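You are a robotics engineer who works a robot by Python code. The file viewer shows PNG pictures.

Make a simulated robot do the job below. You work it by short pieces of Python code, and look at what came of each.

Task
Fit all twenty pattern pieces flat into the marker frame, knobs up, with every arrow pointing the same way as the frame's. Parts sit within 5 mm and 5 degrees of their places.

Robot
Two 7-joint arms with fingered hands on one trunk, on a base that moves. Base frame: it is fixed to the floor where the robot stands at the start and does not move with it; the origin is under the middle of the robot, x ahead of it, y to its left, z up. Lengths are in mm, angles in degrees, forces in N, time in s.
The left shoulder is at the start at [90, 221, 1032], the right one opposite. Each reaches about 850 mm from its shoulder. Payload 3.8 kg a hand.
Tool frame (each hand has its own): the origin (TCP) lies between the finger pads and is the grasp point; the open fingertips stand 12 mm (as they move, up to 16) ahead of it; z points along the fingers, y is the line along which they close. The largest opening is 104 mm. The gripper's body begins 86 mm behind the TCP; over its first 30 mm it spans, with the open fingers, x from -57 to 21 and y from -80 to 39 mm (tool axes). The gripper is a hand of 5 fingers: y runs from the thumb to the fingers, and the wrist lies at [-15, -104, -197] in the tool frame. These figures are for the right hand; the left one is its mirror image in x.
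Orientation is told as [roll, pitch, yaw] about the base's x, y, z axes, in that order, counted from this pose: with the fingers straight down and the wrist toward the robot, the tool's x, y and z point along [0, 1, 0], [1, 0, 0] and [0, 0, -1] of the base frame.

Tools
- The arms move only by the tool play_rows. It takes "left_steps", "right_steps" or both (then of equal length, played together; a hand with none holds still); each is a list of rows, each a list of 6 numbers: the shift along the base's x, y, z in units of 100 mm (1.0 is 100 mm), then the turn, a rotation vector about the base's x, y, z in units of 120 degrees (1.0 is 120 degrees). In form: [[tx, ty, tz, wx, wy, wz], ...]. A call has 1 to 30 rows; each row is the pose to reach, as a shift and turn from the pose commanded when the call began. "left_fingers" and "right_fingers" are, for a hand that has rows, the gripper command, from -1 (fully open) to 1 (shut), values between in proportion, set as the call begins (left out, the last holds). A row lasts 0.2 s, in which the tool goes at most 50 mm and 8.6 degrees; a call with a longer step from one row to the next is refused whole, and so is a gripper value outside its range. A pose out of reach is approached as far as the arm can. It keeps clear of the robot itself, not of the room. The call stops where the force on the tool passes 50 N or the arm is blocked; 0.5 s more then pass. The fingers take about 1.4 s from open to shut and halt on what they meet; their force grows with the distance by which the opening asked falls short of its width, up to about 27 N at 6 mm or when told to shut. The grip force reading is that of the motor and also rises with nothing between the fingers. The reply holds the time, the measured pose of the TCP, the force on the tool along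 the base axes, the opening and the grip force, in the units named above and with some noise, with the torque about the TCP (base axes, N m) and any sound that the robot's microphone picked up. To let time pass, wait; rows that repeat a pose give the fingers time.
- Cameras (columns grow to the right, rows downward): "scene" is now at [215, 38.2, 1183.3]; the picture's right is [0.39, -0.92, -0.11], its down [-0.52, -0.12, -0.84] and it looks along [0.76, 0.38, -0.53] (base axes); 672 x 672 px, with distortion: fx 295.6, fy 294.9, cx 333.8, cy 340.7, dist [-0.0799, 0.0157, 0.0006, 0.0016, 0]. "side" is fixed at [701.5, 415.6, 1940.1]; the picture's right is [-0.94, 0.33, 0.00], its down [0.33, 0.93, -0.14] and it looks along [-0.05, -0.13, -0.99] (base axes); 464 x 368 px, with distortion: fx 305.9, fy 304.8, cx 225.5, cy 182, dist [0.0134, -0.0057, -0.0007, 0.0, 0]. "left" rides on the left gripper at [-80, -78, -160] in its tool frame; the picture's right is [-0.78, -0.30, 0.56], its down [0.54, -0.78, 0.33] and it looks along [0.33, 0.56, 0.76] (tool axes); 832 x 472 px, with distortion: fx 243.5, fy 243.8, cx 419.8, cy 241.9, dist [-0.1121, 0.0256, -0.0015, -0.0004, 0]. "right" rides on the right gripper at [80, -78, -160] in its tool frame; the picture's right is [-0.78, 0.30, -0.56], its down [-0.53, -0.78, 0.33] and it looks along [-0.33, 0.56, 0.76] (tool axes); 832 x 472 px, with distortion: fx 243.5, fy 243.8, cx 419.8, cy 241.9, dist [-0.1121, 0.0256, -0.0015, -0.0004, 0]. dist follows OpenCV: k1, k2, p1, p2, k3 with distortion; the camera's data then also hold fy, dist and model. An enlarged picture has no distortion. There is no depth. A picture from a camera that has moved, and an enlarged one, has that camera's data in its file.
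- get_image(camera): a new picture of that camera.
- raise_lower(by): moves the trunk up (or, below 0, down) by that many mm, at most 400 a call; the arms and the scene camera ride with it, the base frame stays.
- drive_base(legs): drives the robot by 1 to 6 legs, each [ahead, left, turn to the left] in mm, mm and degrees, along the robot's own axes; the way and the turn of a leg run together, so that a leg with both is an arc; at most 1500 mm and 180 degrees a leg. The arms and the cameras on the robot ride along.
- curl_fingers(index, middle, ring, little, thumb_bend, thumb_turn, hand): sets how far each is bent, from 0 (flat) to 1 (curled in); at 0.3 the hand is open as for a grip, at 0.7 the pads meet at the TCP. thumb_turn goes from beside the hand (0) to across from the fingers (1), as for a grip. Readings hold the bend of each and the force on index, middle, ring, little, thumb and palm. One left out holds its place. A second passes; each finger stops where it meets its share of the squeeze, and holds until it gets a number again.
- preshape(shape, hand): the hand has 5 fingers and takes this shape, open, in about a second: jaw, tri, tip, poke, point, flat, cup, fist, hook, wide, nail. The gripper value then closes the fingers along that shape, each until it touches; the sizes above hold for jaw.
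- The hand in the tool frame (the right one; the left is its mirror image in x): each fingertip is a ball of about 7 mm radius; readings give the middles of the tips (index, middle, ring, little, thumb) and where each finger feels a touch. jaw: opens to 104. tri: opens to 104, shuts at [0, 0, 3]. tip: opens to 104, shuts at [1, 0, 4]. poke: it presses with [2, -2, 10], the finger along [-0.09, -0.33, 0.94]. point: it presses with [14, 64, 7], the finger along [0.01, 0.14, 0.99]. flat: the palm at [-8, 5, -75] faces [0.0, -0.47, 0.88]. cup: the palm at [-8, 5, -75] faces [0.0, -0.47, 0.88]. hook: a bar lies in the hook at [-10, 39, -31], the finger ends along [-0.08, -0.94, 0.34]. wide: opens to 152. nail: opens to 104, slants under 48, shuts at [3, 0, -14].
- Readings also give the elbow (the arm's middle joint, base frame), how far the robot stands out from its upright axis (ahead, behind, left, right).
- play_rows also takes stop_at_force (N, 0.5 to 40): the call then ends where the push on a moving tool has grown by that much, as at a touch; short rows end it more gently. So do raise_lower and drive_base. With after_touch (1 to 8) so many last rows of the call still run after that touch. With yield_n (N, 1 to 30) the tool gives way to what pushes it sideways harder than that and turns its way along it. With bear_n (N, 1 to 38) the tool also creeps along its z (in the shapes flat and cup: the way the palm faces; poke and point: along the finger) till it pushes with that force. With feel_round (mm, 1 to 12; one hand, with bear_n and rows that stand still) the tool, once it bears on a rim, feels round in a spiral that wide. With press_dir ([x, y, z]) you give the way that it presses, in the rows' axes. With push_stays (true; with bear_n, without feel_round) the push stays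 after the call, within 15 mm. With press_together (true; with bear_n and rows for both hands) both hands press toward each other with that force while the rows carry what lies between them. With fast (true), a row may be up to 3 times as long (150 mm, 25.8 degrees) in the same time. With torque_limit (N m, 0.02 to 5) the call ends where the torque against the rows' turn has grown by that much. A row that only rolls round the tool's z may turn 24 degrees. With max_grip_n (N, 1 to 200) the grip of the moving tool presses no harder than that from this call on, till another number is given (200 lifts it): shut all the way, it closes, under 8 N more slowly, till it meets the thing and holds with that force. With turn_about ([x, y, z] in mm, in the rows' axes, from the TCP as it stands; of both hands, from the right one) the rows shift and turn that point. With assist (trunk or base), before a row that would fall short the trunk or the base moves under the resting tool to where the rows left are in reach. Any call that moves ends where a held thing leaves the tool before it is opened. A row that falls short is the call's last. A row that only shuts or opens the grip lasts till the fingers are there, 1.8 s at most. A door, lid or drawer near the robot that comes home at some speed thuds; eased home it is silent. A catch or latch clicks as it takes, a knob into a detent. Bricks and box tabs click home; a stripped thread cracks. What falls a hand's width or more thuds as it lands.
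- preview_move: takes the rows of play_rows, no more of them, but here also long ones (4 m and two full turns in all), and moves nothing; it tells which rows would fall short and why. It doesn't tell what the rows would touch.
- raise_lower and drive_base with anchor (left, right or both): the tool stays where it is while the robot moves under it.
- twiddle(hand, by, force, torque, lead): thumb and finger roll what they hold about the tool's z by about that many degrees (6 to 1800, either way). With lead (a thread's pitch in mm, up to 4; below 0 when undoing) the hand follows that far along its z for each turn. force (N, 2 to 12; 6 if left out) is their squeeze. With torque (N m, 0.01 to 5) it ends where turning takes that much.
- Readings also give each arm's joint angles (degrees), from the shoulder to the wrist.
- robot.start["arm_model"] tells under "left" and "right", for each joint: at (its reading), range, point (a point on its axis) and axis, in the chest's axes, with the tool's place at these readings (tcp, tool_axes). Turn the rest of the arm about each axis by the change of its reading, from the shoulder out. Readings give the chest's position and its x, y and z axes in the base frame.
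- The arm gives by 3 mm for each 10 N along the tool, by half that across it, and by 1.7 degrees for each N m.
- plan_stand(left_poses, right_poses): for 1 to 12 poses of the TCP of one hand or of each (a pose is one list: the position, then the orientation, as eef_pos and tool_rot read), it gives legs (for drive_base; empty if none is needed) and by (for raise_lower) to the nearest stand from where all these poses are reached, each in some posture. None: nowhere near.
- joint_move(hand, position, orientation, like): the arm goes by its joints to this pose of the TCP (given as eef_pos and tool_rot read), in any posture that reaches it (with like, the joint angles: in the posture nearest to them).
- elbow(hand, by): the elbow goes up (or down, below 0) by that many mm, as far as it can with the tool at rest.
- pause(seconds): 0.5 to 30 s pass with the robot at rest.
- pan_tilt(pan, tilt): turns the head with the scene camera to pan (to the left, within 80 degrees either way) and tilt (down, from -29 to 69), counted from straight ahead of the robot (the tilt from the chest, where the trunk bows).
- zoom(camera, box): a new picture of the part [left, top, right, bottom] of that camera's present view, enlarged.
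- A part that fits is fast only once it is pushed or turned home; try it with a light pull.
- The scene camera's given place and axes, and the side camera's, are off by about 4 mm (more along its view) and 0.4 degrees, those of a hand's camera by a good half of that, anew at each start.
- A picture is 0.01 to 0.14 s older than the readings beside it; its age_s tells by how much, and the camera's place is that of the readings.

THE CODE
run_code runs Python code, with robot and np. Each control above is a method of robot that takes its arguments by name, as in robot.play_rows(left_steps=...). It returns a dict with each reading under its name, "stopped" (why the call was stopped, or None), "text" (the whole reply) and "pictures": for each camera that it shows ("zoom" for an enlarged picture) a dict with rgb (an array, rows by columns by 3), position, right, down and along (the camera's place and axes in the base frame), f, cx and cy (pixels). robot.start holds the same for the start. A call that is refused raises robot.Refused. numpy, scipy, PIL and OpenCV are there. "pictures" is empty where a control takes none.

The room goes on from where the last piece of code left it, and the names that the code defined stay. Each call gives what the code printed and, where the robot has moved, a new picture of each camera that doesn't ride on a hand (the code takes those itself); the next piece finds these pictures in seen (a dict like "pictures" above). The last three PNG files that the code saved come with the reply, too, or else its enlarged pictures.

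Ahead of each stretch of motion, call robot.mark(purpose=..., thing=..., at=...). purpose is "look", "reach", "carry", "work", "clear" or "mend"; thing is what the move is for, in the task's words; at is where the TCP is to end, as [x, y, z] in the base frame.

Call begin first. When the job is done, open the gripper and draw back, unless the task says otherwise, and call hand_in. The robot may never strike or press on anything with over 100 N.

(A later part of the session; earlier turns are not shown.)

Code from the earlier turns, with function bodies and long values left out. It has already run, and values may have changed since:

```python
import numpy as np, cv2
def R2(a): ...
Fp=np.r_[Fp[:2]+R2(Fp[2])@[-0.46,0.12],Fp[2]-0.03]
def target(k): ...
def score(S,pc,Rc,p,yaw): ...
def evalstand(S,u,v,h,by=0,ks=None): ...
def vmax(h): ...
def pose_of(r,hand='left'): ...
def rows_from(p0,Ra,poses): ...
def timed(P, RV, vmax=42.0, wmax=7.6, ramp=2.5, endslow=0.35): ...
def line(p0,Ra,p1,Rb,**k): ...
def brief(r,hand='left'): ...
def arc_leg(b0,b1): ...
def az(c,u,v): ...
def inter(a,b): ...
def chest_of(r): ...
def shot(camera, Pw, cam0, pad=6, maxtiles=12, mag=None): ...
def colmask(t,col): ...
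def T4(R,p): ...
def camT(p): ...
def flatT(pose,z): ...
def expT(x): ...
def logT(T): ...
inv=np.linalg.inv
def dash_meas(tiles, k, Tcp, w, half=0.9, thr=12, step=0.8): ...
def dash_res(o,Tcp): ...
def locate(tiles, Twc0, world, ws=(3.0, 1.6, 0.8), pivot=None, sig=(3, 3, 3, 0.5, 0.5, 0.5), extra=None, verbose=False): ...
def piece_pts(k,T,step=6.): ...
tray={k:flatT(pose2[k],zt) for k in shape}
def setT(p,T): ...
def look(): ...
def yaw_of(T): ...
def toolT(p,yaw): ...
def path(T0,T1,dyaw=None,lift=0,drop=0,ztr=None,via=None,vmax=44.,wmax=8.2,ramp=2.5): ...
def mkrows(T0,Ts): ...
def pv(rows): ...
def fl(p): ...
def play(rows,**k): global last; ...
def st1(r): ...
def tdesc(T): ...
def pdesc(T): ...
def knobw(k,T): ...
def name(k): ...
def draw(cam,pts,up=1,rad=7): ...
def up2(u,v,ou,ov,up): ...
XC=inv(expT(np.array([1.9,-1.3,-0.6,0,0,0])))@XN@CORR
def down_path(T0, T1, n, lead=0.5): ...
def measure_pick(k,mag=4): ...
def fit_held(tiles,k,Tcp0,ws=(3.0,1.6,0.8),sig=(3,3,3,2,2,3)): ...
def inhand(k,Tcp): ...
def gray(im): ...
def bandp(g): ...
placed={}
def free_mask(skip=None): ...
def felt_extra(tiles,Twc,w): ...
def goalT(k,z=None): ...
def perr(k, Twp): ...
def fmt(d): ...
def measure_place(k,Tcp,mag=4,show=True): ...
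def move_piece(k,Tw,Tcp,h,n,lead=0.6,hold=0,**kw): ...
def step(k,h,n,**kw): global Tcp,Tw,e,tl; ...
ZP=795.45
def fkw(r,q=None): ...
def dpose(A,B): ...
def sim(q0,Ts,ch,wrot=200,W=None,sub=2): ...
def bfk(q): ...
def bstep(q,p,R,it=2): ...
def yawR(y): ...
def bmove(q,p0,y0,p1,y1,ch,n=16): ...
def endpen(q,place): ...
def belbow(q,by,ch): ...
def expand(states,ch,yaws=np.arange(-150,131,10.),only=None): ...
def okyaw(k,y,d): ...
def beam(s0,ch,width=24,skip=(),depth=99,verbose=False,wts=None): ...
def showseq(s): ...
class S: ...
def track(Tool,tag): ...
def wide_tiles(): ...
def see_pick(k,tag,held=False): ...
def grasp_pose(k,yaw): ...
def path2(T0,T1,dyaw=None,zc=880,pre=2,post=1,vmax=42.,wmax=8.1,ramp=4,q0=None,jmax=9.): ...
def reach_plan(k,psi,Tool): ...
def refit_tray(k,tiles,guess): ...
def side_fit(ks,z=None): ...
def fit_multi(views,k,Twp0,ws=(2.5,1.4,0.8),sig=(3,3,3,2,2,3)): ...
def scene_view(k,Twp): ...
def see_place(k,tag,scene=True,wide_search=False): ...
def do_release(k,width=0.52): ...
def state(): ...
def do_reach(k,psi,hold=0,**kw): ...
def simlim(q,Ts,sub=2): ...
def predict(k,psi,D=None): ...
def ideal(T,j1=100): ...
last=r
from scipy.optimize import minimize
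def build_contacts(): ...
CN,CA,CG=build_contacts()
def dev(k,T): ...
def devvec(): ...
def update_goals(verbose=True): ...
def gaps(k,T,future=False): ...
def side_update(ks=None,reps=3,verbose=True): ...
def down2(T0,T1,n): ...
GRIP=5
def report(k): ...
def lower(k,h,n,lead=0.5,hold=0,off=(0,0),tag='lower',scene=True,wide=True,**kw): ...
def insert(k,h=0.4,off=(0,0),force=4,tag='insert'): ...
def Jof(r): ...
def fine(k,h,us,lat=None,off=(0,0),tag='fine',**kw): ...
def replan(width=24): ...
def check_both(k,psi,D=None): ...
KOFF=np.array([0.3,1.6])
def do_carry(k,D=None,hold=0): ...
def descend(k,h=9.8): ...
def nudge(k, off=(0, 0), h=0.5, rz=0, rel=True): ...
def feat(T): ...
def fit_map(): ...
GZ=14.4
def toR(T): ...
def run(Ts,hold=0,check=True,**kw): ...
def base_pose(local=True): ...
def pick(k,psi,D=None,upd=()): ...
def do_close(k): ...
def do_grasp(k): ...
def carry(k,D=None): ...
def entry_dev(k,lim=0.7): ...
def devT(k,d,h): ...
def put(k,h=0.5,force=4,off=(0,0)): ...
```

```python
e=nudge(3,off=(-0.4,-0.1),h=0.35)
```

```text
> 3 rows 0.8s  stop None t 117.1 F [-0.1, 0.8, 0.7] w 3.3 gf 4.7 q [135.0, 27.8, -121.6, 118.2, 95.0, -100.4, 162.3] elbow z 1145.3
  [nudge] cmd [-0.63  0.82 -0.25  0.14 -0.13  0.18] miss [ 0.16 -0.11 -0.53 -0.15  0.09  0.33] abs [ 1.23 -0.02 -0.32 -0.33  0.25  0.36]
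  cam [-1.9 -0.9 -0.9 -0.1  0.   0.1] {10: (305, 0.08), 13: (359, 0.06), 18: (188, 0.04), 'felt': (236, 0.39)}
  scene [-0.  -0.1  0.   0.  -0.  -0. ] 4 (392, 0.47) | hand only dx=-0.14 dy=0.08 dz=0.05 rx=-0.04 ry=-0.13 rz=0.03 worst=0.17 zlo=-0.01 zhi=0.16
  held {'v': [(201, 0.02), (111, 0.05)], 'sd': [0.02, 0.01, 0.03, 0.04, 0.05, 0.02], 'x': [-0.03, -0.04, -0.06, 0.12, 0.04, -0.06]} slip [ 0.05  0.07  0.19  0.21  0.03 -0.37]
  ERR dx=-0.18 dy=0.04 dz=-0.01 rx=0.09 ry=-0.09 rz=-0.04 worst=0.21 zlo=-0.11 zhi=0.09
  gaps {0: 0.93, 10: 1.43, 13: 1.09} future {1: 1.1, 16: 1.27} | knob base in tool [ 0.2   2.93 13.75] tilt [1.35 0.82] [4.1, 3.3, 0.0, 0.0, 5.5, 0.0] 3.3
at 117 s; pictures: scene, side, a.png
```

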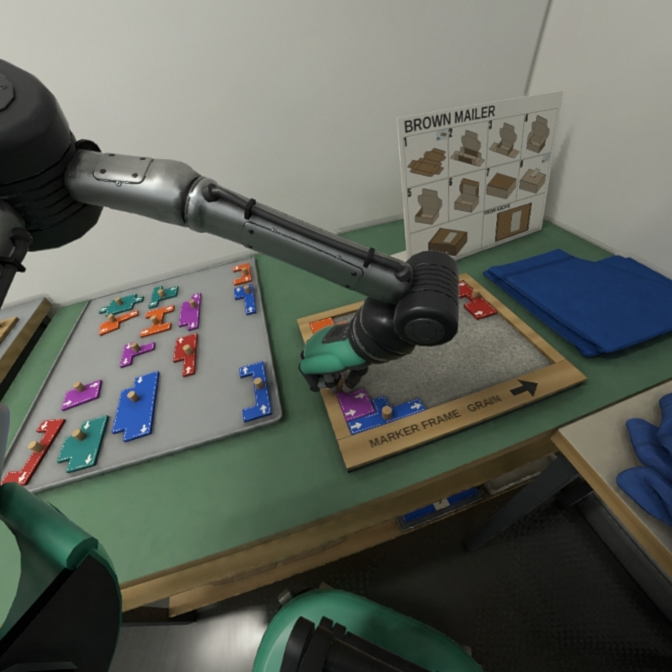

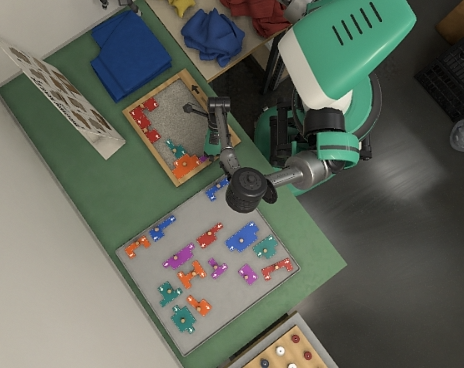

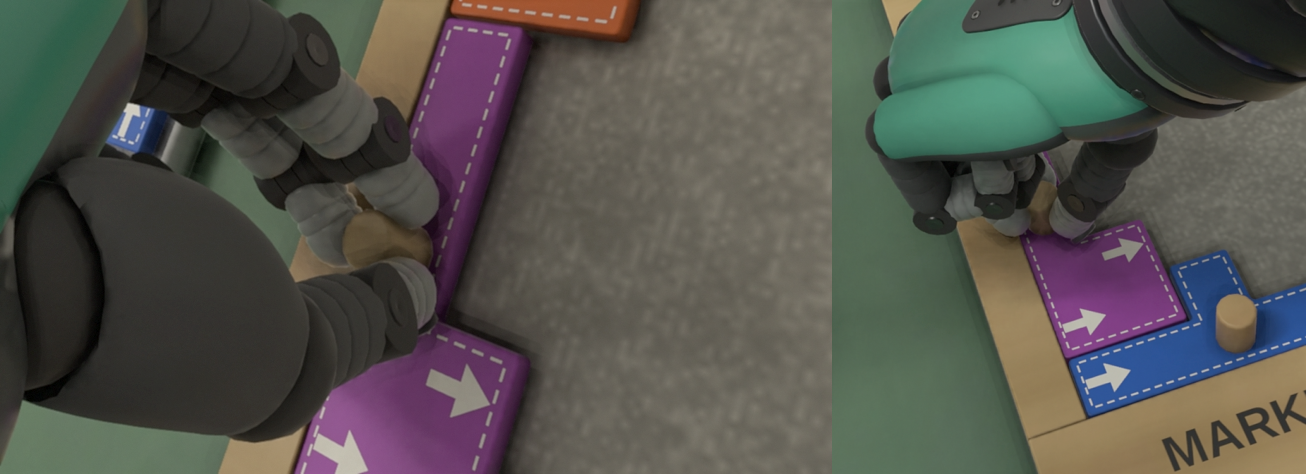

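```python
e=do_release(3,0.52); update_goals(); CH=chest_of(last)
def beam_order(order,width=30):
    states=[state()]
    for k_ in order:
        ex=expand(states,CH,yaws=np.arange(-200,131,10.),only=[k_])
        for x in ex: x['tot']=states[x['i']]['c']+x['c']+0.004*max(0,x['y']+30)
        ex.sort(key=lambda x:x['tot']); new=[];sn=set()
        for x in ex:
            key=(tuple((x['q'][[0,2]]/10).round()),x['y'])
            if key in sn: continue
            sn.add(key); s=states[x['i']]; new.append(dict(q=x['q'],p=x['p'],y=x['y'],left=s['left']-{k_},c=x['tot'],seq=s['seq']+[x]))
            if len(new)>=width: break
        states=new
    showseq(states[0]); return states[0]['seq']
ORDER=[7,4,6,9,16,1,11,17,15,5,12,20,2,14]
PLAN=beam_order(ORDER)
```

```text
> 1 rows 1.8s  stop None t 118.9 F [-0.3, -0.2, 0.0] w 24.0 gf 0.0 q [135.0, 27.8, -121.6, 118.1, 95.0, -100.4, 162.3] elbow z 1145.3
  [release] cmd [0. 0. 0. 0. 0. 0.] miss [ 0.17 -0.23 -0.31  0.02  0.07 -0.02] abs [ 1.4  -0.25 -0.62 -0.31  0.32  0.35]
  cam [-1.7 -1.  -1.1 -0.   0.   0.1] {10: (294, 0.07), 13: (358, 0.05), 18: (187, 0.04), 'felt': (237, 0.4)}
  scene [-0.   0.1 -0.   0.   0.   0. ] 4 (384, 0.51) | hand only dx=-0.04 dy=0.07 dz=0.07 rx=-0.05 ry=-0.07 rz=0.02 worst=0.08 zlo=0.01 zhi=0.16
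  held {'v': [(197, 0.02), (117, 0.04)], 'sd': [0.02, 0.01, 0.02, 0.04, 0.06, 0.02], 'x': [-0.03, -0.05, -0.06, 0.15, -0.02, -0.06]} slip [-0.16 -0.1   0.32  0.07 -0.04  0.01]
  ERR dx=-0.07 dy=0.03 dz=0.01 rx=0.1 ry=-0.09 rz=-0.05 worst=0.11 zlo=-0.1 zhi=0.12
  goals: least gap 0.73 at (5, 13, (-1, 0)) {4: [-0.5, -0.3, -0.1], 5: [0.4, -0.1, 0.2], 6: [-0.4, -0.2, 0.2], 7: [-0.3, -0.0, -0.1], 11: [-0.1, -0.2, -0.0], 12: [0.3, 0.0, 0.0], 17: [-0.3, -0.2, -0.0]}
total 56.0
 7 psi  -30 D   91 c   5.1 pen   1.6 [ 151.   87. -141.   86.   88.  -47.    8.] [ 125.   14. -125.   67.   97. -100.  143.] [1037. 1103.]
 4 psi   20 D  -89 c   1.7 pen   0.0 [ 123.   43. -131.   53.   81.  -59.   74.] [ 126.   36. -120.   93.   88.  -38.   29.] [1074. 1099.]
 6 psi  -40 D    1 c   2.4 pen   0.0 [ 145.  100. -127.   83.   96.  -56.  -21.] [ 124.   13. -117.   81.   73.  -56.   76.] [ 998. 1101.]
 9 psi   10 D  -89 c   1.4 pen   0.0 [ 134.   60. -132.   86.   66.  -63.   82.] [ 130.   50. -121.  110.   87.  -37.   21.] [1086. 1098.]
16 psi -160 D  103 c   9.9 pen   5.4 [  93.  118.  -88.   93.  116. -111. -146.] [ 85.  59. -71. 126.  54. -71.  48.] [1056.  974.]
 1 psi   10 D -181 c   4.3 pen   1.5 [ 86.  76. -65.  44.  72. -54.  18.] [ 89.  40. -70.  91. 113. -94. -82.] [1006.  965.]
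11 psi -120 D   86 c   3.0 pen   0.0 [  80.   86.  -66.   59.  125.  -99. -108.] [ 89.  36. -74. 107.  43. -86.  70.] [1018.  961.]
17 psi -160 D   91 c   4.7 pen   0.3 [  84.  115.  -81.  102.  123. -104. -136.] [ 92.  35. -75.  96.  61. -64.  30.] [1072.  972.]
15 psi -160 D   89 c   4.0 pen   0.2 [  77.  101.  -70.   96.  124. -103. -125.] [ 90.  38. -75. 110.  57. -69.  39.] [1051.  964.]
 5 psi   20 D -192 c   2.9 pen   0.0 [ 83.  93. -73.  75.  66. -57.  48.] [ 94.  33. -76.  90. 115. -88. -77.] [1032.  976.]
12 psi -100 D  -89 c   1.9 pen   0.0 [ 86.  98. -76.  95. 128. -70. -74.] [ 95.  17. -77.  75. 114. -98. -91.] [1039.  979.]
20 psi  -80 D  -89 c   5.0 pen   2.4 [ 85. 104. -76. 135.  97. -45. -15.] [ 98.  -2. -75.  45. 110. -91. -85.] [1050.  992.]
 2 psi   50 D -179 c   5.9 pen   1.7 [ 96.  64. -78.  52.  48. -81.  79.] [ 97.   7. -73.  48. 102. -73. -56.] [1007.  987.]
14 psi -120 D   -6 c   3.2 pen   0.0 [  79.  104.  -77.   69.  133.  -97. -118.] [ 93.  16. -72.  71.  95. -69. -39.] [1054.  968.]
at 119 s; pictures: scene, side, a.png
```

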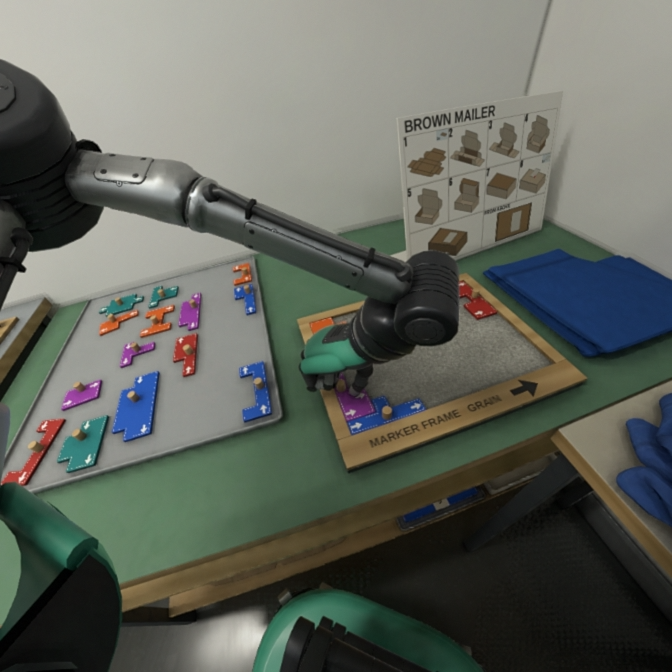

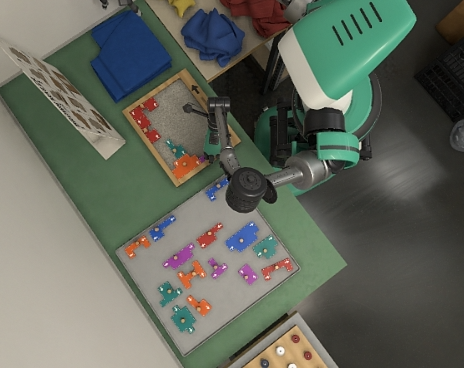

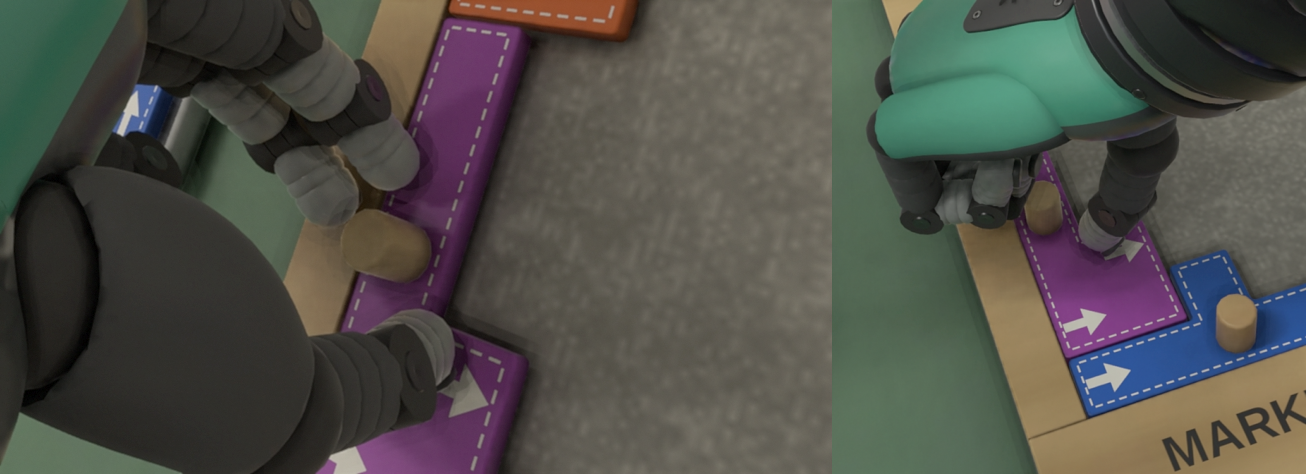

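```python
for psi in (-30,-50,-70,-80,-90): predict(7,psi)
```

```text
7 -30 rows 24 23 pick [ 150.   87. -139.   87.   88.  -47.    8.] place [ 124.   14. -124.   67.   96. -101.  143.] minmargin [12. 37.  8. 16. 66. 10. 10.] err 0.0 elbow 1030 1035 1100
7 -50 rows 27 24 pick [ 146.   83. -139.   77.  113.  -48.  -29.] place [ 129.   18. -127.   80.   90.  -91.  133.] minmargin [12. 41.  8. 14. 51. 11. 10.] err 0.0 elbow 1021 1045 1122
7 -70 rows 30 26 pick [ 137.   76. -135.   64.  136.  -57.  -62.] place [ 135.   23. -132.   91.   84.  -80.  122.] minmargin [12. 46.  7. 13. 28. 11. 10.] err 0.0 elbow 1017 1057 1144
7 -80 rows 32 27 pick [ 131.   71. -133.   55.  144.  -65.  -75.] place [ 138.   25. -134.   96.   81.  -73.  116.] minmargin [11. 48.  5. 12. 20. 11. 10.] err 0.0 elbow 1015 1059 1154
7 -90 rows 34 27 pick [ 125.   66. -130.   45.  150.  -74.  -87.] place [ 141.   26. -138.  100.   79.  -65.  110.] minmargin [10. 49.  3. 11. 14. 11. 10.] err 0.0 elbow 1015 1056 1164
at 119 s; pictures: none, as the robot has not moved
```

```python
k=7
pick(7,-50,upd=[3,10,18])
e=carry(7)
```

```text
> 27 rows 5.7s  stop None t 124.6 F [-0.3, -0.4, 0.6] w 24.0 gf 0.2 q [131.8, 84.8, -118.0, 77.1, 107.8, -54.0, -25.7] elbow z 1044.9
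  [reach] cmd [253.95 330.95  21.44  -1.63   0.88 -93.72] miss [-0.84 -0.23  0.47  0.18  0.11  0.09] abs [ 0.24 -0.15  0.41  0.29  0.18  0.24]
  knob in tool [ 0.89  2.32 42.47] [ 1.   2.4  0.2  0.1 -0.2  0. ] (204, 0.02)
  side 3 [0.17 0.07 0.07] change [0.12 0.05 0.09] n 394 mad 0.06
  side 10 [0.05 0.37 0.12] change [ 0.02  0.04 -0.01] n 446 mad 0.08
  side 18 [-0.31 -0.02  0.28] change [-0.01  0.03 -0.02] n 362 mad 0.04
  goals: least gap 0.73 at (5, 13, (-1, 0)) {4: [-0.5, -0.3, -0.1], 5: [0.4, -0.1, 0.2], 6: [-0.4, -0.2, 0.2], 7: [-0.3, 0.0, -0.1], 11: [-0.1, -0.2, -0.0], 12: [0.3, 0.1, 0.0], 17: [-0.2, -0.2, -0.0]}
> 3 rows 1.0s  stop None t 125.6 F [0.2, 0.9, 0.0] w 24.0 gf 0.0 q [128.0, 84.2, -118.8, 76.4, 110.0, -49.7, -27.6] elbow z 1037.5
  [down] cmd [  0.47   0.13 -27.86  -0.02  -0.08  -0.  ] miss [0.36 0.87 0.46 0.17 0.17 0.14] abs [0.98 0.82 0.67 0.3  0.32 0.35]
  knob in tool [-0.64  1.84 14.86] [ 0.6  2.  -0.1  0.  -0.1  0.1] (162, 0.01)
> 1 rows 1.3s  stop None t 126.9 F [-0.2, -0.2, -0.3] w 1.6 gf 4.0 q [128.1, 84.3, -118.8, 76.4, 110.0, -49.7, -27.6] elbow z 1037.5
   [3.8, 1.3, 0.0, 0.1, 4.9, 0.1]
  held {'n': 159, 'mad': 0.005, 'sd': [0.03, 0.05, 0.09, 0.23, 0.07, 0.02], 'x': [0.14, 0.38, 0.31, -0.02, -0.04, -0.71]} knob base in tool [-1.01  2.02 14.54] tilt [ 0.06 -0.19]
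> 24 rows 5.3s  stop None t 132.2 F [0.7, -0.6, -0.4] w 2.2 gf 5.0 q [123.7, 23.3, -113.5, 79.7, 81.3, -101.5, 130.4] elbow z 1105.7
  [carry] cmd [ -81.47 -369.7    37.88    0.1     0.32   91.63] miss [ 0.43 -0.32 -1.1  -0.06  0.26 -0.1 ] abs [ 1.4  -0.17 -1.02 -0.2   0.27  0.09]
  cam [ 0.1 -3.1 -1.5  0.1  0.1  0. ] {10: (168, 0.04), 18: (203, 0.03), 8: (256, 0.04), 3: (15, 0.04), 'felt': (118, 0.56)}
  scene [ 0.1 -0.   4.  -0.1 -0.2  0. ] 7 (664, 0.45) | hand only dx=-0.51 dy=1.23 dz=30.26 rx=-1.61 ry=1.56 rz=-7.64 worst=9.15 zlo=27.85 zhi=32.09
  held {'v': [(165, 0.01), (214, 0.02)], 'sd': [0.01, 0.01, 0.01, 0.03, 0.01, 0.01], 'x': [-0.01, -0.01, -0.06, 0.01, -0.04, 0.01]} slip [-0.95  0.96  0.32 -1.24  1.62 -7.5 ]
  ERR dx=-0.52 dy=1.22 dz=30.2 rx=-1.6 ry=1.51 rz=-7.62 worst=9.14 zlo=27.85 zhi=32.01
  gaps {0: -7.74, 8: -0.01, 10: -4.16, 18: -5.13} future {4: -7.6} | knob base in tool [-0.93  3.37 14.22] tilt [-1.95 -0.48] [4.9, 1.4, 0.0, 0.0, 5.1, 0.0] 2.2
Traceback (most recent call last):
  File "code95", line 4, in <module>
    e=carry(7)
  File "code90", line 5, in carry
    e=do_carry(k,D); assert e['worst']<8 and e['zlo']>22
                            ^^^^^^^^^^^^^^^^^^^^^^^^^^^^
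AssertionError
at 132 s; pictures: scene, side, a.png
```

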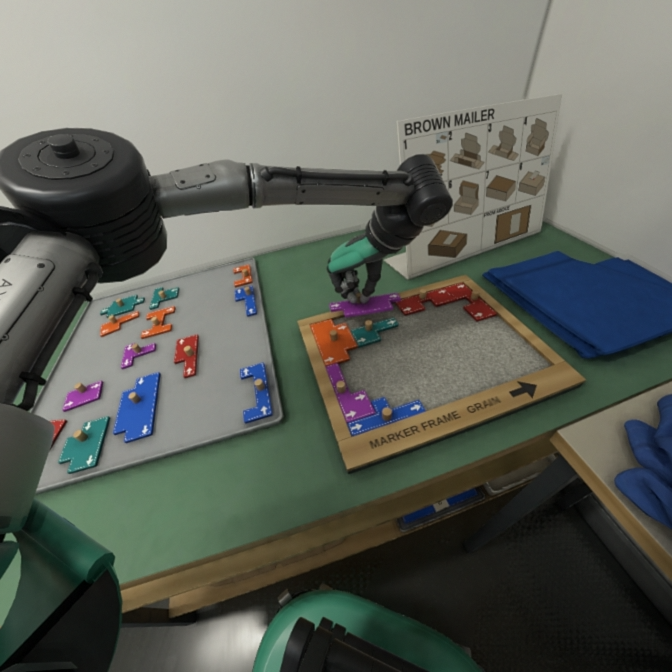

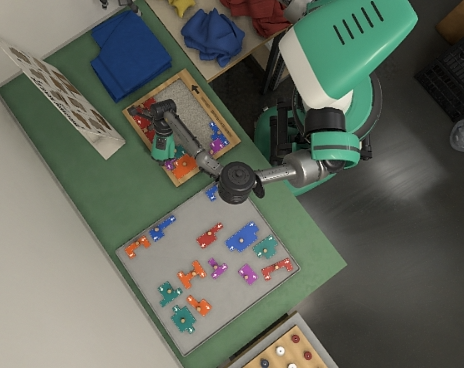

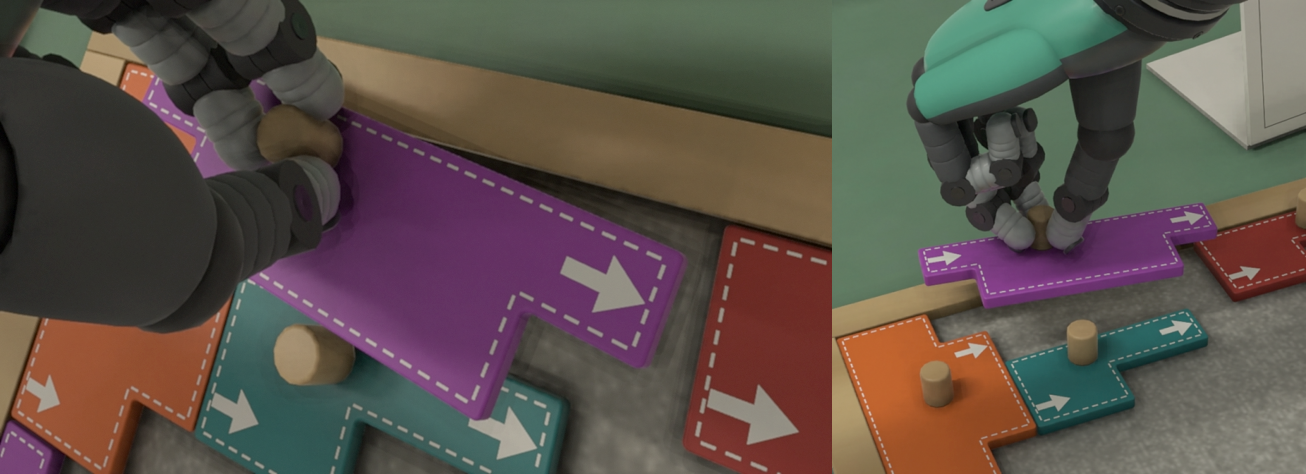

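```python
e=fine(7,14,[0.08,0.25,0.55,0.85,1.0],lat=[0.3,0.7,0.95,1,1],tag='lower')
```

```text
> 5 rows 1.4s  stop None t 133.6 F [0.5, 0.1, -0.4] w 2.2 gf 5.3 q [121.1, 21.8, -113.1, 77.4, 82.0, -102.8, 138.4] elbow z 1095.1
  [lower] cmd [ -0.96  -1.07 -16.81  -1.24  -1.84   7.55] miss [ 0.26 -0.3   0.08  0.19  0.14  0.17] abs [ 1.44 -0.31 -0.36  0.07  0.33  0.31]
  cam [ 1.  -2.4 -1.7  0.1  0.1  0.1] {10: (73, 0.03), 18: (218, 0.02), 8: (228, 0.04), 'felt': (71, 0.58)}
  scene [-0.1  0.   0.2  0.  -0.   0. ] 7 (658, 0.48) | hand only dx=0.3 dy=0.17 dz=14.13 rx=-0.06 ry=0.32 rz=0.15 worst=0.39 zlo=13.69 zhi=14.45
  held {'v': [(163, 0.02), (225, 0.04)], 'sd': [0.01, 0.01, 0.01, 0.03, 0.02, 0.01], 'x': [0.02, 0.03, 0.17, -0.05, -0.09, -0.0]} slip [ 0.03  0.06  0.22 -0.04  0.01 -0.03]
  ERR dx=0.33 dy=0.2 dz=14.3 rx=-0.11 ry=0.23 rz=0.15 worst=0.41 zlo=13.96 zhi=14.55
  gaps {0: 0.67, 8: 0.49, 10: 0.93, 18: 1.26} future {4: 0.6} | knob base in tool [-1.    3.39 14.  ] tilt [-1.99 -0.46] [4.9, 1.4, 0.0, 0.0, 5.0, 0.0] 2.2
at 134 s; pictures: scene, side, a.png
```

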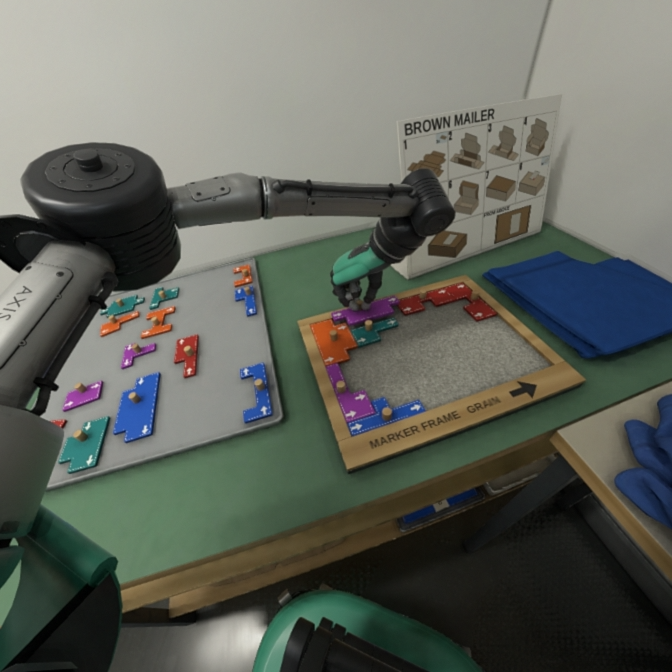

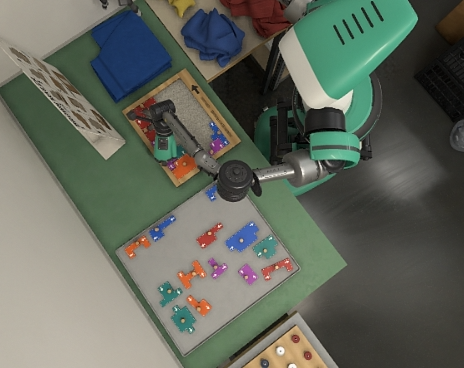

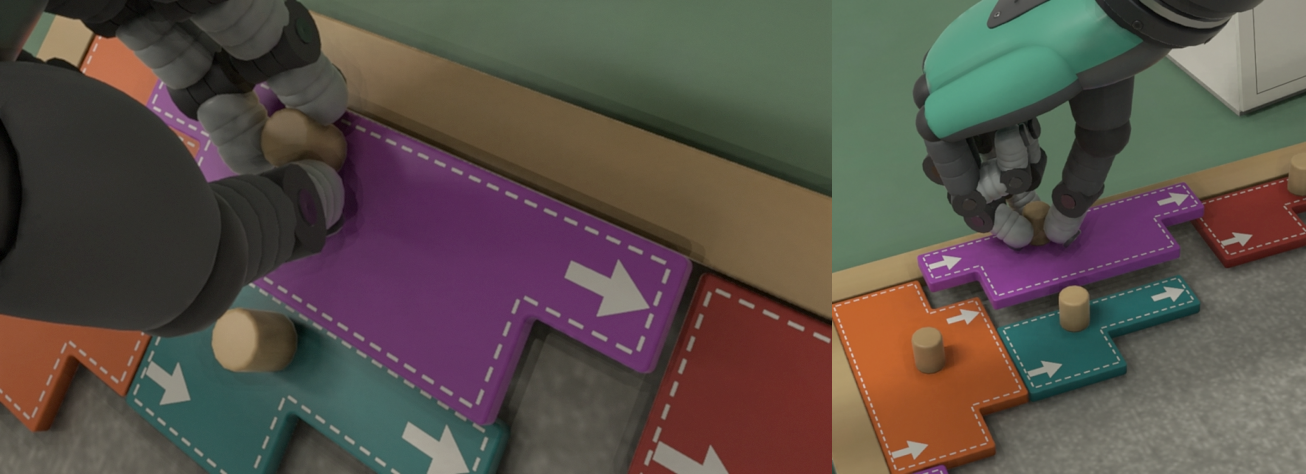

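```python
def put(k,h=0.5,force=4,off=(0,0)):
    en,mg=entry_dev(k); g=dev(k,goalT(k))+np.r_[off,0]; print('  entry',en.round(2),'min gap %.2f'%mg,'goal',g.round(2))
    B0=base_pose(); S.Tool=B0; Tpt=inv(XC@S.Tcp); h0=(B0@XC@S.Tcp)[2,3]-ZP
    hs=[7.0,4.8,2.6,h+0.5,h]; pre=list(np.linspace(h0-1.0,7.0,max(2,int(np.ceil((h0-8)/3))+1))[:-1]) if h0>8.6 else [h0]
    bl=[0]*len(pre)+[0,0,0.5,1,1]
    Ts=[devT(k,en+(g-en)*b,hh)@Tpt for hh,b in zip(pre+hs,bl)]
    run(Ts,check=False,stop_at_force=force); e=see_place(k,'insert',wide_search=True); report(k); return e
e=put(7)
```

```text
entry [-0.18 -0.02 -0.09] min gap 0.74 goal [-0.28  0.01 -0.07]
> 8 rows 1.8s  stop None t 135.4 F [-0.2, 1.0, 0.0] w 2.2 gf 4.9 q [119.7, 21.8, -113.3, 77.4, 81.2, -101.9, 139.1] elbow z 1086.7
  [insert] cmd [ -0.19   0.14 -13.78  -0.11  -0.11  -0.06] miss [-0.01 -0.04  0.52  0.16  0.18  0.13] abs [ 1.27 -0.19  0.14  0.15  0.44  0.35]
  cam [ 1.4 -0.7 -0.5  0.1  0.1  0.1] {10: (61, 0.04), 18: (236, 0.04), 8: (225, 0.05), 'felt': (51, 0.6)}
  scene [-0.  0. -0. -0.  0. -0.] 7 (658, 0.52) | hand only dx=-0.1 dy=-0.12 dz=0.82 rx=-0.32 ry=0.71 rz=0.18 worst=0.3 zlo=-0.2 zhi=1.56
  held {'v': [(167, 0.01), (219, 0.03)], 'sd': [0.01, 0.01, 0.01, 0.03, 0.02, 0.01], 'x': [-0.03, -0.03, -0.14, 0.1, -0.13, 0.02]} slip [-0.11 -0.09 -0.34 -0.1   0.37  0.07]
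  ERR dx=-0.13 dy=-0.15 dz=0.68 rx=-0.22 ry=0.58 rz=0.2 worst=0.34 zlo=-0.14 zhi=1.28
  gaps {0: 0.94, 8: 0.94, 10: 0.54, 18: 0.97} future {4: 1.03} | knob base in tool [-0.85  3.42 14.33] tilt [-2.3  -0.68] [5.0, 1.4, 0.0, 0.0, 5.0, 0.1] 2.2
at 135 s; pictures: scene, side, a.png
```

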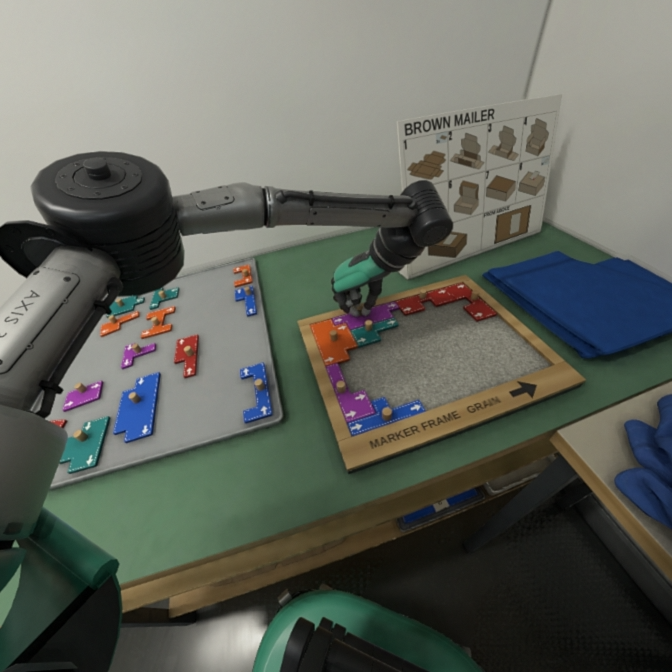

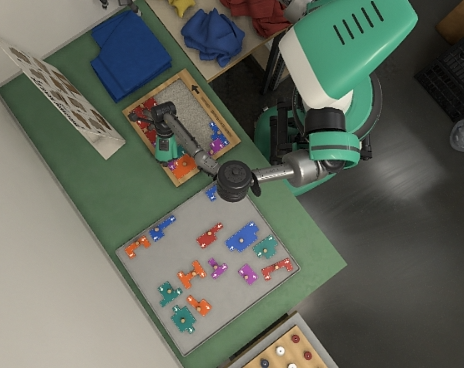

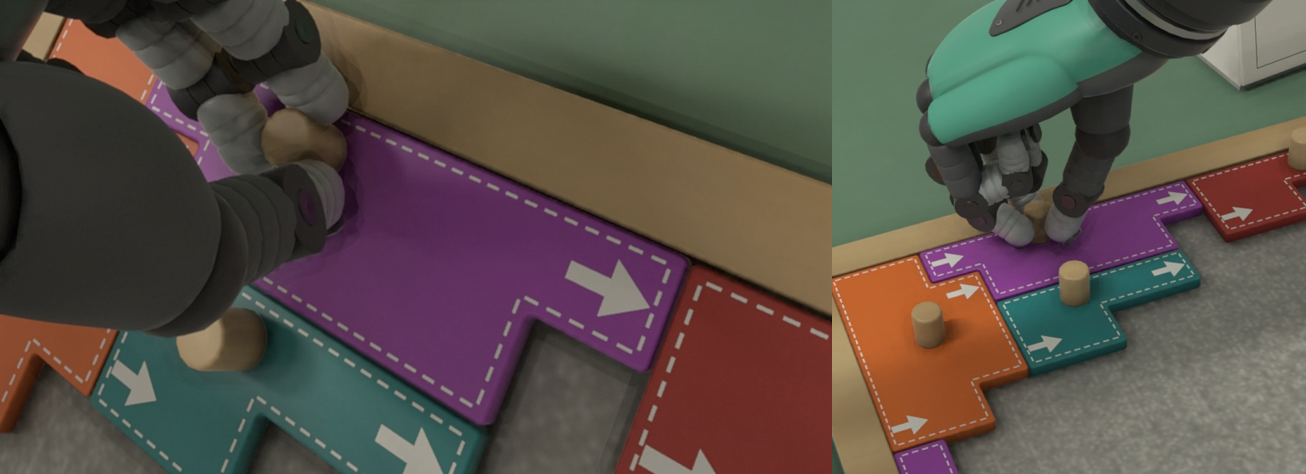

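```python
KOFF=np.array([0.6,1.8])
e=do_release(7,0.52); assert e['zhi']<0.6 and e['worst']<1.2
update_goals(); CH=chest_of(last); ORDER=[j for j in ORDER if j not in placed]
PLAN=beam_order(ORDER)
for psi in (-20,0,20): predict(4,psi)
```

```text
> 1 rows 1.8s  stop None t 137.2 F [0.0, 0.7, 0.1] w 24.6 gf 0.0 q [119.6, 21.7, -113.3, 77.2, 81.2, -101.8, 139.1] elbow z 1086.7
  [release] cmd [0. 0. 0. 0. 0. 0.] miss [-0.11 -0.3  -1.    0.03  0.01 -0.04] abs [ 1.16 -0.49 -0.86  0.19  0.44  0.31]
  cam [ 1.  -0.8 -1.   0.1  0.1  0.1] {10: (86, 0.08), 18: (217, 0.08), 8: (224, 0.06), 'felt': (49, 0.65)}
  scene [-0.1  0.   0.1  0.  -0.   0. ] 7 (658, 0.5) | hand only dx=0.32 dy=-0.49 dz=0.07 rx=0.18 ry=0.06 rz=-0.21 worst=0.78 zlo=-0.08 zhi=0.16
  held {'v': [(157, 0.02), (202, 0.03)], 'sd': [0.01, 0.01, 0.01, 0.04, 0.02, 0.01], 'x': [-0.06, -0.01, -0.12, -0.1, -0.08, 0.02]} slip [ 0.14 -0.17  0.26  0.29 -0.64 -0.35]
  ERR dx=0.26 dy=-0.5 dz=-0.05 rx=0.07 ry=-0.03 rz=-0.19 worst=0.76 zlo=-0.11 zhi=0.0
  goals: least gap 0.74 at (5, 13, (-1, 0)) {4: [-0.4, -0.4, 0.1], 5: [0.4, -0.1, 0.2], 6: [-0.4, -0.2, 0.2], 11: [-0.1, -0.3, 0.0], 12: [0.3, 0.0, 0.0], 17: [-0.2, -0.3, 0.1]}
total 51.5
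 4 psi    0 D  -89 c   1.9 pen   0.0 [ 117.   52. -116.   57.   76.  -53.   53.] [ 113.   38. -103.   84.  102.  -45.   -9.] [1057. 1053.]
 6 psi  -50 D    1 c   2.3 pen   0.0 [ 122.   95. -109.   78.  111.  -55.  -37.] [ 114.   18. -104.   80.   67.  -58.   61.] [1023. 1062.]
 9 psi    0 D  -89 c   1.5 pen   0.0 [ 119.   66. -112.   87.   61.  -63.   68.] [ 115.   52. -105.  106.   92.  -44.    1.] [1053. 1055.]
16 psi -160 D  103 c   8.6 pen   4.5 [  93.  117.  -88.   93.  116. -110. -145.] [ 86.  59. -73. 125.  54. -70.  49.] [1058.  979.]
 1 psi   10 D -181 c   4.1 pen   1.4 [ 87.  75. -67.  44.  73. -53.  19.] [ 90.  39. -71.  90. 114. -94. -83.] [1009.  970.]
11 psi -120 D   86 c   3.0 pen   0.0 [  81.   85.  -68.   59.  125.  -99. -108.] [ 90.  36. -76. 106.  44. -85.  70.] [1020.  968.]
17 psi -150 D   91 c   4.4 pen   0.0 [  87.  117.  -84.  102.  125. -100. -128.] [ 92.  33. -76.  96.  54. -68.  43.] [1070.  974.]
15 psi -160 D   89 c   4.1 pen   0.1 [  77.  100.  -70.   96.  124. -102. -125.] [ 90.  37. -76. 109.  57. -68.  39.] [1053.  969.]
 5 psi    0 D -192 c   2.9 pen   0.0 [ 84.  95. -75.  71.  83. -47.  19.] [  95.   25.  -78.   81.  116. -100.  -95.] [1037.  984.]
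12 psi -100 D  -89 c   2.0 pen   0.0 [ 86.  97. -77.  94. 128. -69. -74.] [ 95.  17. -78.  73. 115. -98. -92.] [1041.  983.]
20 psi  -80 D  -89 c   4.6 pen   2.0 [ 86. 102. -78. 134.  96. -45. -14.] [ 98.  -3. -76.  42. 111. -91. -86.] [1050.  997.]
 2 psi   50 D -179 c   8.5 pen   4.3 [ 97.  63. -80.  51.  49. -80.  79.] [ 97.   6. -74.  46. 103. -72. -57.] [1011.  992.]
14 psi -130 D   -6 c   3.4 pen   0.1 [  79.  100.  -75.   67.  129. -102. -125.] [ 94.  11. -73.  62. 101. -73. -53.] [1050.  978.]
4 -20 rows 19 18 pick [ 115.   55. -112.   56.   89.  -45.   23.] place [108.  35. -97.  74. 116. -55. -42.] minmargin [40. 44. 31. 54. 47. 11. 34.] err 0.0 elbow 1049 1036 1036
4 0 rows 17 18 pick [ 117.   52. -116.   58.   76.  -53.   53.] place [ 113.   39. -103.   85.  101.  -45.   -9.] minmargin [40. 44. 30. 55. 61. 10. 34.] err 0.0 elbow 1057 1053 1053
4 20 rows 15 18 pick [ 116.   45. -118.   52.   72.  -64.   73.] place [ 118.   38. -109.   92.   82.  -44.   29.] minmargin [41. 44. 29. 50. 78. 10. 34.] err 0.0 elbow 1058 1060 1073
at 137 s; pictures: scene, side, a.png
```

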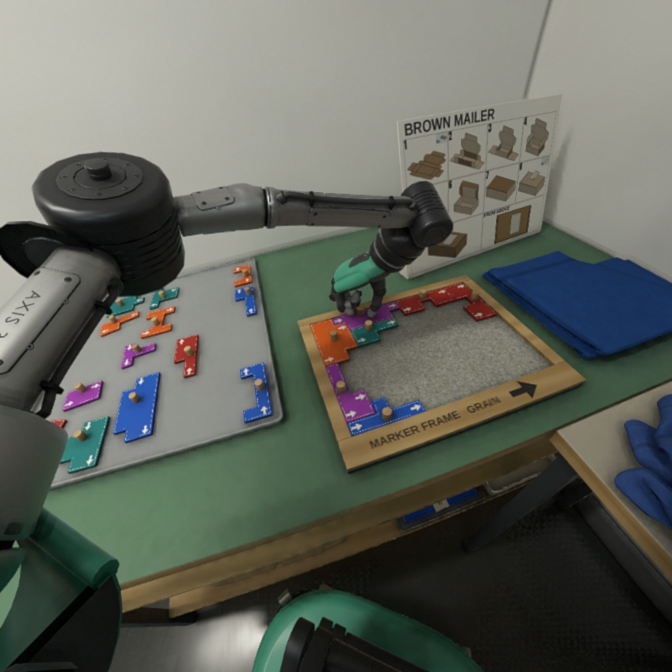

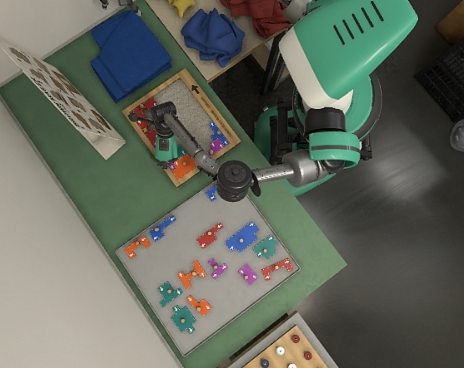

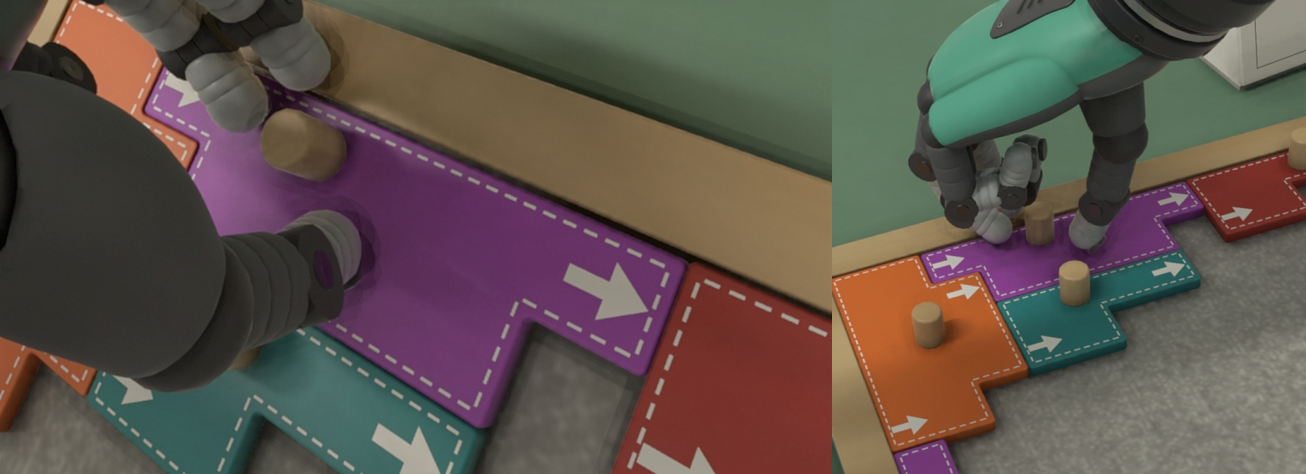

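```python
import inspect
print(ORDER, list(placed.keys()))
print(PLAN)
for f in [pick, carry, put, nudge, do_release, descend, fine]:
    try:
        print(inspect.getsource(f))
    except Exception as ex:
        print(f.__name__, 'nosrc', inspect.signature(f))
print({k:v for k,v in last.items() if k not in ('pictures','text')}.keys())
```

```text
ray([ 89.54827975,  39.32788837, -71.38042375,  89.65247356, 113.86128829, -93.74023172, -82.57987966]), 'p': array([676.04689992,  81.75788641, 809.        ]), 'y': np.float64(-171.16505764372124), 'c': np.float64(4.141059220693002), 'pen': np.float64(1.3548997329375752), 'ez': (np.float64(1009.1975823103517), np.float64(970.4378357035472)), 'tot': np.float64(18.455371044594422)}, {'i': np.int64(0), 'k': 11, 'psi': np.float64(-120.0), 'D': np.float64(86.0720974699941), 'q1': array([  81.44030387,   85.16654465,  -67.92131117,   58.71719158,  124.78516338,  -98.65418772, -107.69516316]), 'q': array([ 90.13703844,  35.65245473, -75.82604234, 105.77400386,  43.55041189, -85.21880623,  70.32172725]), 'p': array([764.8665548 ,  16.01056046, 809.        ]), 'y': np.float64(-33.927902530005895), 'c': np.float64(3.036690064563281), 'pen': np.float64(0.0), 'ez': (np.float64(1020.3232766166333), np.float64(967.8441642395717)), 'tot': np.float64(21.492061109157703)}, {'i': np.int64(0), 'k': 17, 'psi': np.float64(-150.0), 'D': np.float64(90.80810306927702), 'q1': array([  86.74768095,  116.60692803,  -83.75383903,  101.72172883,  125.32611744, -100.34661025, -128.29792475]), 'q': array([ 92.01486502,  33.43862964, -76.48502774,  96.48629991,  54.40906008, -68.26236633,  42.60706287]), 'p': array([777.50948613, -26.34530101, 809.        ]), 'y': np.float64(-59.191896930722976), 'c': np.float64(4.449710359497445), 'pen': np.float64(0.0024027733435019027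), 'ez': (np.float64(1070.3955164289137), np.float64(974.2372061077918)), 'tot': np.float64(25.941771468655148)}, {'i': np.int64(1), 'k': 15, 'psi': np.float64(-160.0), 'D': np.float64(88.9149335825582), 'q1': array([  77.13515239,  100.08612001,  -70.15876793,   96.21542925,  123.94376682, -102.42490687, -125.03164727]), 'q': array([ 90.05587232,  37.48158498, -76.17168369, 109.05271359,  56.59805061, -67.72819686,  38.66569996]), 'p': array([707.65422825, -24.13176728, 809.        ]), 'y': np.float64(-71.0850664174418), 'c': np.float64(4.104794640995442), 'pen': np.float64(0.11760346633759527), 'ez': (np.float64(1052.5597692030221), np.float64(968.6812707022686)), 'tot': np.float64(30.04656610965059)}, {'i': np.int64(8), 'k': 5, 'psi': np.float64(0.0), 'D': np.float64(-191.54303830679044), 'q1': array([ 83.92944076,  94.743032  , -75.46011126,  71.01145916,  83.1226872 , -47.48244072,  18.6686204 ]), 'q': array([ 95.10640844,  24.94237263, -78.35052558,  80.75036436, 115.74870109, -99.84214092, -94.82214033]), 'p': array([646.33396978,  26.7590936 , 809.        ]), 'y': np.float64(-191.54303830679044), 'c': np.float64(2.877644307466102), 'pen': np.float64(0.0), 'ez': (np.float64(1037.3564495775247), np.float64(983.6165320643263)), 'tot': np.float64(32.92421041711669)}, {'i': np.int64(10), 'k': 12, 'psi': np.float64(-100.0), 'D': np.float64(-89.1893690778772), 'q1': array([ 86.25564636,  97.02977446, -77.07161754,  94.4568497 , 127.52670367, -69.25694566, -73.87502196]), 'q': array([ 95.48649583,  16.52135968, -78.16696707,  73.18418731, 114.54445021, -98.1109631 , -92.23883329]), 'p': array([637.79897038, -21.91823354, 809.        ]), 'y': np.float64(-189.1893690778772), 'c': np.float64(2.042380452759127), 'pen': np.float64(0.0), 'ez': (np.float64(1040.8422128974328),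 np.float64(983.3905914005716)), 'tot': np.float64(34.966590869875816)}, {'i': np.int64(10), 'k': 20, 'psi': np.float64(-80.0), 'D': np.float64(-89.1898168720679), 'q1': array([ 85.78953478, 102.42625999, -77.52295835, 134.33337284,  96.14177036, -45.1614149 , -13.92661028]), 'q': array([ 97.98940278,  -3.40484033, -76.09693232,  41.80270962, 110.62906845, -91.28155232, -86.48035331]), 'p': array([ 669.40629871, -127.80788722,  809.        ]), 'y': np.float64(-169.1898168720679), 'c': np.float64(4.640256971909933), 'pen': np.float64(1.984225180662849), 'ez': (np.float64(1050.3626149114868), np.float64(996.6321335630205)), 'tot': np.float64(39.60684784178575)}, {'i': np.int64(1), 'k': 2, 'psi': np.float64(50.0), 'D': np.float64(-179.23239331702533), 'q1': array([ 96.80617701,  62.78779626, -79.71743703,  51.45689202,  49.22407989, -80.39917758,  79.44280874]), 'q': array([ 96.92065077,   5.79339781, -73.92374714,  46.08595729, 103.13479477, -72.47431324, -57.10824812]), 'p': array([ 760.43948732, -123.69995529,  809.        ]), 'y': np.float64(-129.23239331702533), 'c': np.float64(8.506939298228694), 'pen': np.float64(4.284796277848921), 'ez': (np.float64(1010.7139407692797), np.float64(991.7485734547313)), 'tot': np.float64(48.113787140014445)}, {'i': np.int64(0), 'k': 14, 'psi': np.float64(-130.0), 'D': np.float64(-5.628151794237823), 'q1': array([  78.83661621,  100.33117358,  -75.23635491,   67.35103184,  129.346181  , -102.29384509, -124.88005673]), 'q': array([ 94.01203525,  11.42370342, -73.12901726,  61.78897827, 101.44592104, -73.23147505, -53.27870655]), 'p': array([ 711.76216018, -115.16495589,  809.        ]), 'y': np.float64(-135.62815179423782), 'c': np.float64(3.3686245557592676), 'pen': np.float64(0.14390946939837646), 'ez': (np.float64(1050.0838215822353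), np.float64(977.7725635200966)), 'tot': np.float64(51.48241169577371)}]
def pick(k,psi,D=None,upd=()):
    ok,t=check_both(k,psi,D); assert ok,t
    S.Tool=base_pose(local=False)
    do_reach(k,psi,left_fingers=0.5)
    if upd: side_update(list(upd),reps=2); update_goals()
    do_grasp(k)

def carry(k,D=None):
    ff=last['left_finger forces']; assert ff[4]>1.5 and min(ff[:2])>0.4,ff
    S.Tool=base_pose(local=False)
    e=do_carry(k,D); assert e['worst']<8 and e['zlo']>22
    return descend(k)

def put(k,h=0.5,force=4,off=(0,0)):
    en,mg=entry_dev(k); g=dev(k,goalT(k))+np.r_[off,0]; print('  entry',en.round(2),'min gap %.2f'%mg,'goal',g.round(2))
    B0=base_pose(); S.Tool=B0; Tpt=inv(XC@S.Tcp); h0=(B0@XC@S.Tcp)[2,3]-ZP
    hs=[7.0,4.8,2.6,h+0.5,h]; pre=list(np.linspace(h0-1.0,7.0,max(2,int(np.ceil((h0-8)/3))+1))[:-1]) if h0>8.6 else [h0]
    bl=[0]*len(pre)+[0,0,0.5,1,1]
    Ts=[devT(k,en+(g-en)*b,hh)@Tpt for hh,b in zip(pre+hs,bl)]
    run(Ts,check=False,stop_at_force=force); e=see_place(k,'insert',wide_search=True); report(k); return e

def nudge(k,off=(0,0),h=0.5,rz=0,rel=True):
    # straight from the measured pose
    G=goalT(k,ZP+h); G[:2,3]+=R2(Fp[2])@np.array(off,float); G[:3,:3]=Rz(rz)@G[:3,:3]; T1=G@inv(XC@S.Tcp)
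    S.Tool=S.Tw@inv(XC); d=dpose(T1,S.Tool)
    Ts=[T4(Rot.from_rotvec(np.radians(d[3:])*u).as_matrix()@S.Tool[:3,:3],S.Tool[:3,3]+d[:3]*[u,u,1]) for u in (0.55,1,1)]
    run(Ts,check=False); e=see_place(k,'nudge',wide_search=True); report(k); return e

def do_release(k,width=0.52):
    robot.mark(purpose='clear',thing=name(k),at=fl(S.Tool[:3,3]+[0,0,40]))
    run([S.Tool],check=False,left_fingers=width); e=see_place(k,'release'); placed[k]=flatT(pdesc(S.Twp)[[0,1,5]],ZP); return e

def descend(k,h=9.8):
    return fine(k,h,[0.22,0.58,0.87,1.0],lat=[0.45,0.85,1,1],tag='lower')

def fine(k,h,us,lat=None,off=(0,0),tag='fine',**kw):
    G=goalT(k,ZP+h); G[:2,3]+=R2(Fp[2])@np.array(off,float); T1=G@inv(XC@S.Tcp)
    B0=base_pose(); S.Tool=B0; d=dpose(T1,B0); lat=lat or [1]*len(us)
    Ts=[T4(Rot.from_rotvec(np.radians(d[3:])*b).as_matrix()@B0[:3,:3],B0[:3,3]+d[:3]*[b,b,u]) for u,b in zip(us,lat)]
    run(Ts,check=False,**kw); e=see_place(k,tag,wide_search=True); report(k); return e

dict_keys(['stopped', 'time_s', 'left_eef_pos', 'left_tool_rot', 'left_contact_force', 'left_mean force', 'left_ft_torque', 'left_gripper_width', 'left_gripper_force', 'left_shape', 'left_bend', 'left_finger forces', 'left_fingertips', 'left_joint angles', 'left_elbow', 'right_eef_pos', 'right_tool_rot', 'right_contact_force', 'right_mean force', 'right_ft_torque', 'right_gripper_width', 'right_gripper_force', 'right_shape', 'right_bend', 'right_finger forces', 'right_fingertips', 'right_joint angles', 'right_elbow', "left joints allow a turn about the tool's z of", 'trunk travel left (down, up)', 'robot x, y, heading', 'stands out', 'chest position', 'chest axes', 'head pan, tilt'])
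at 137 s; pictures: none, as the robot has not moved
```

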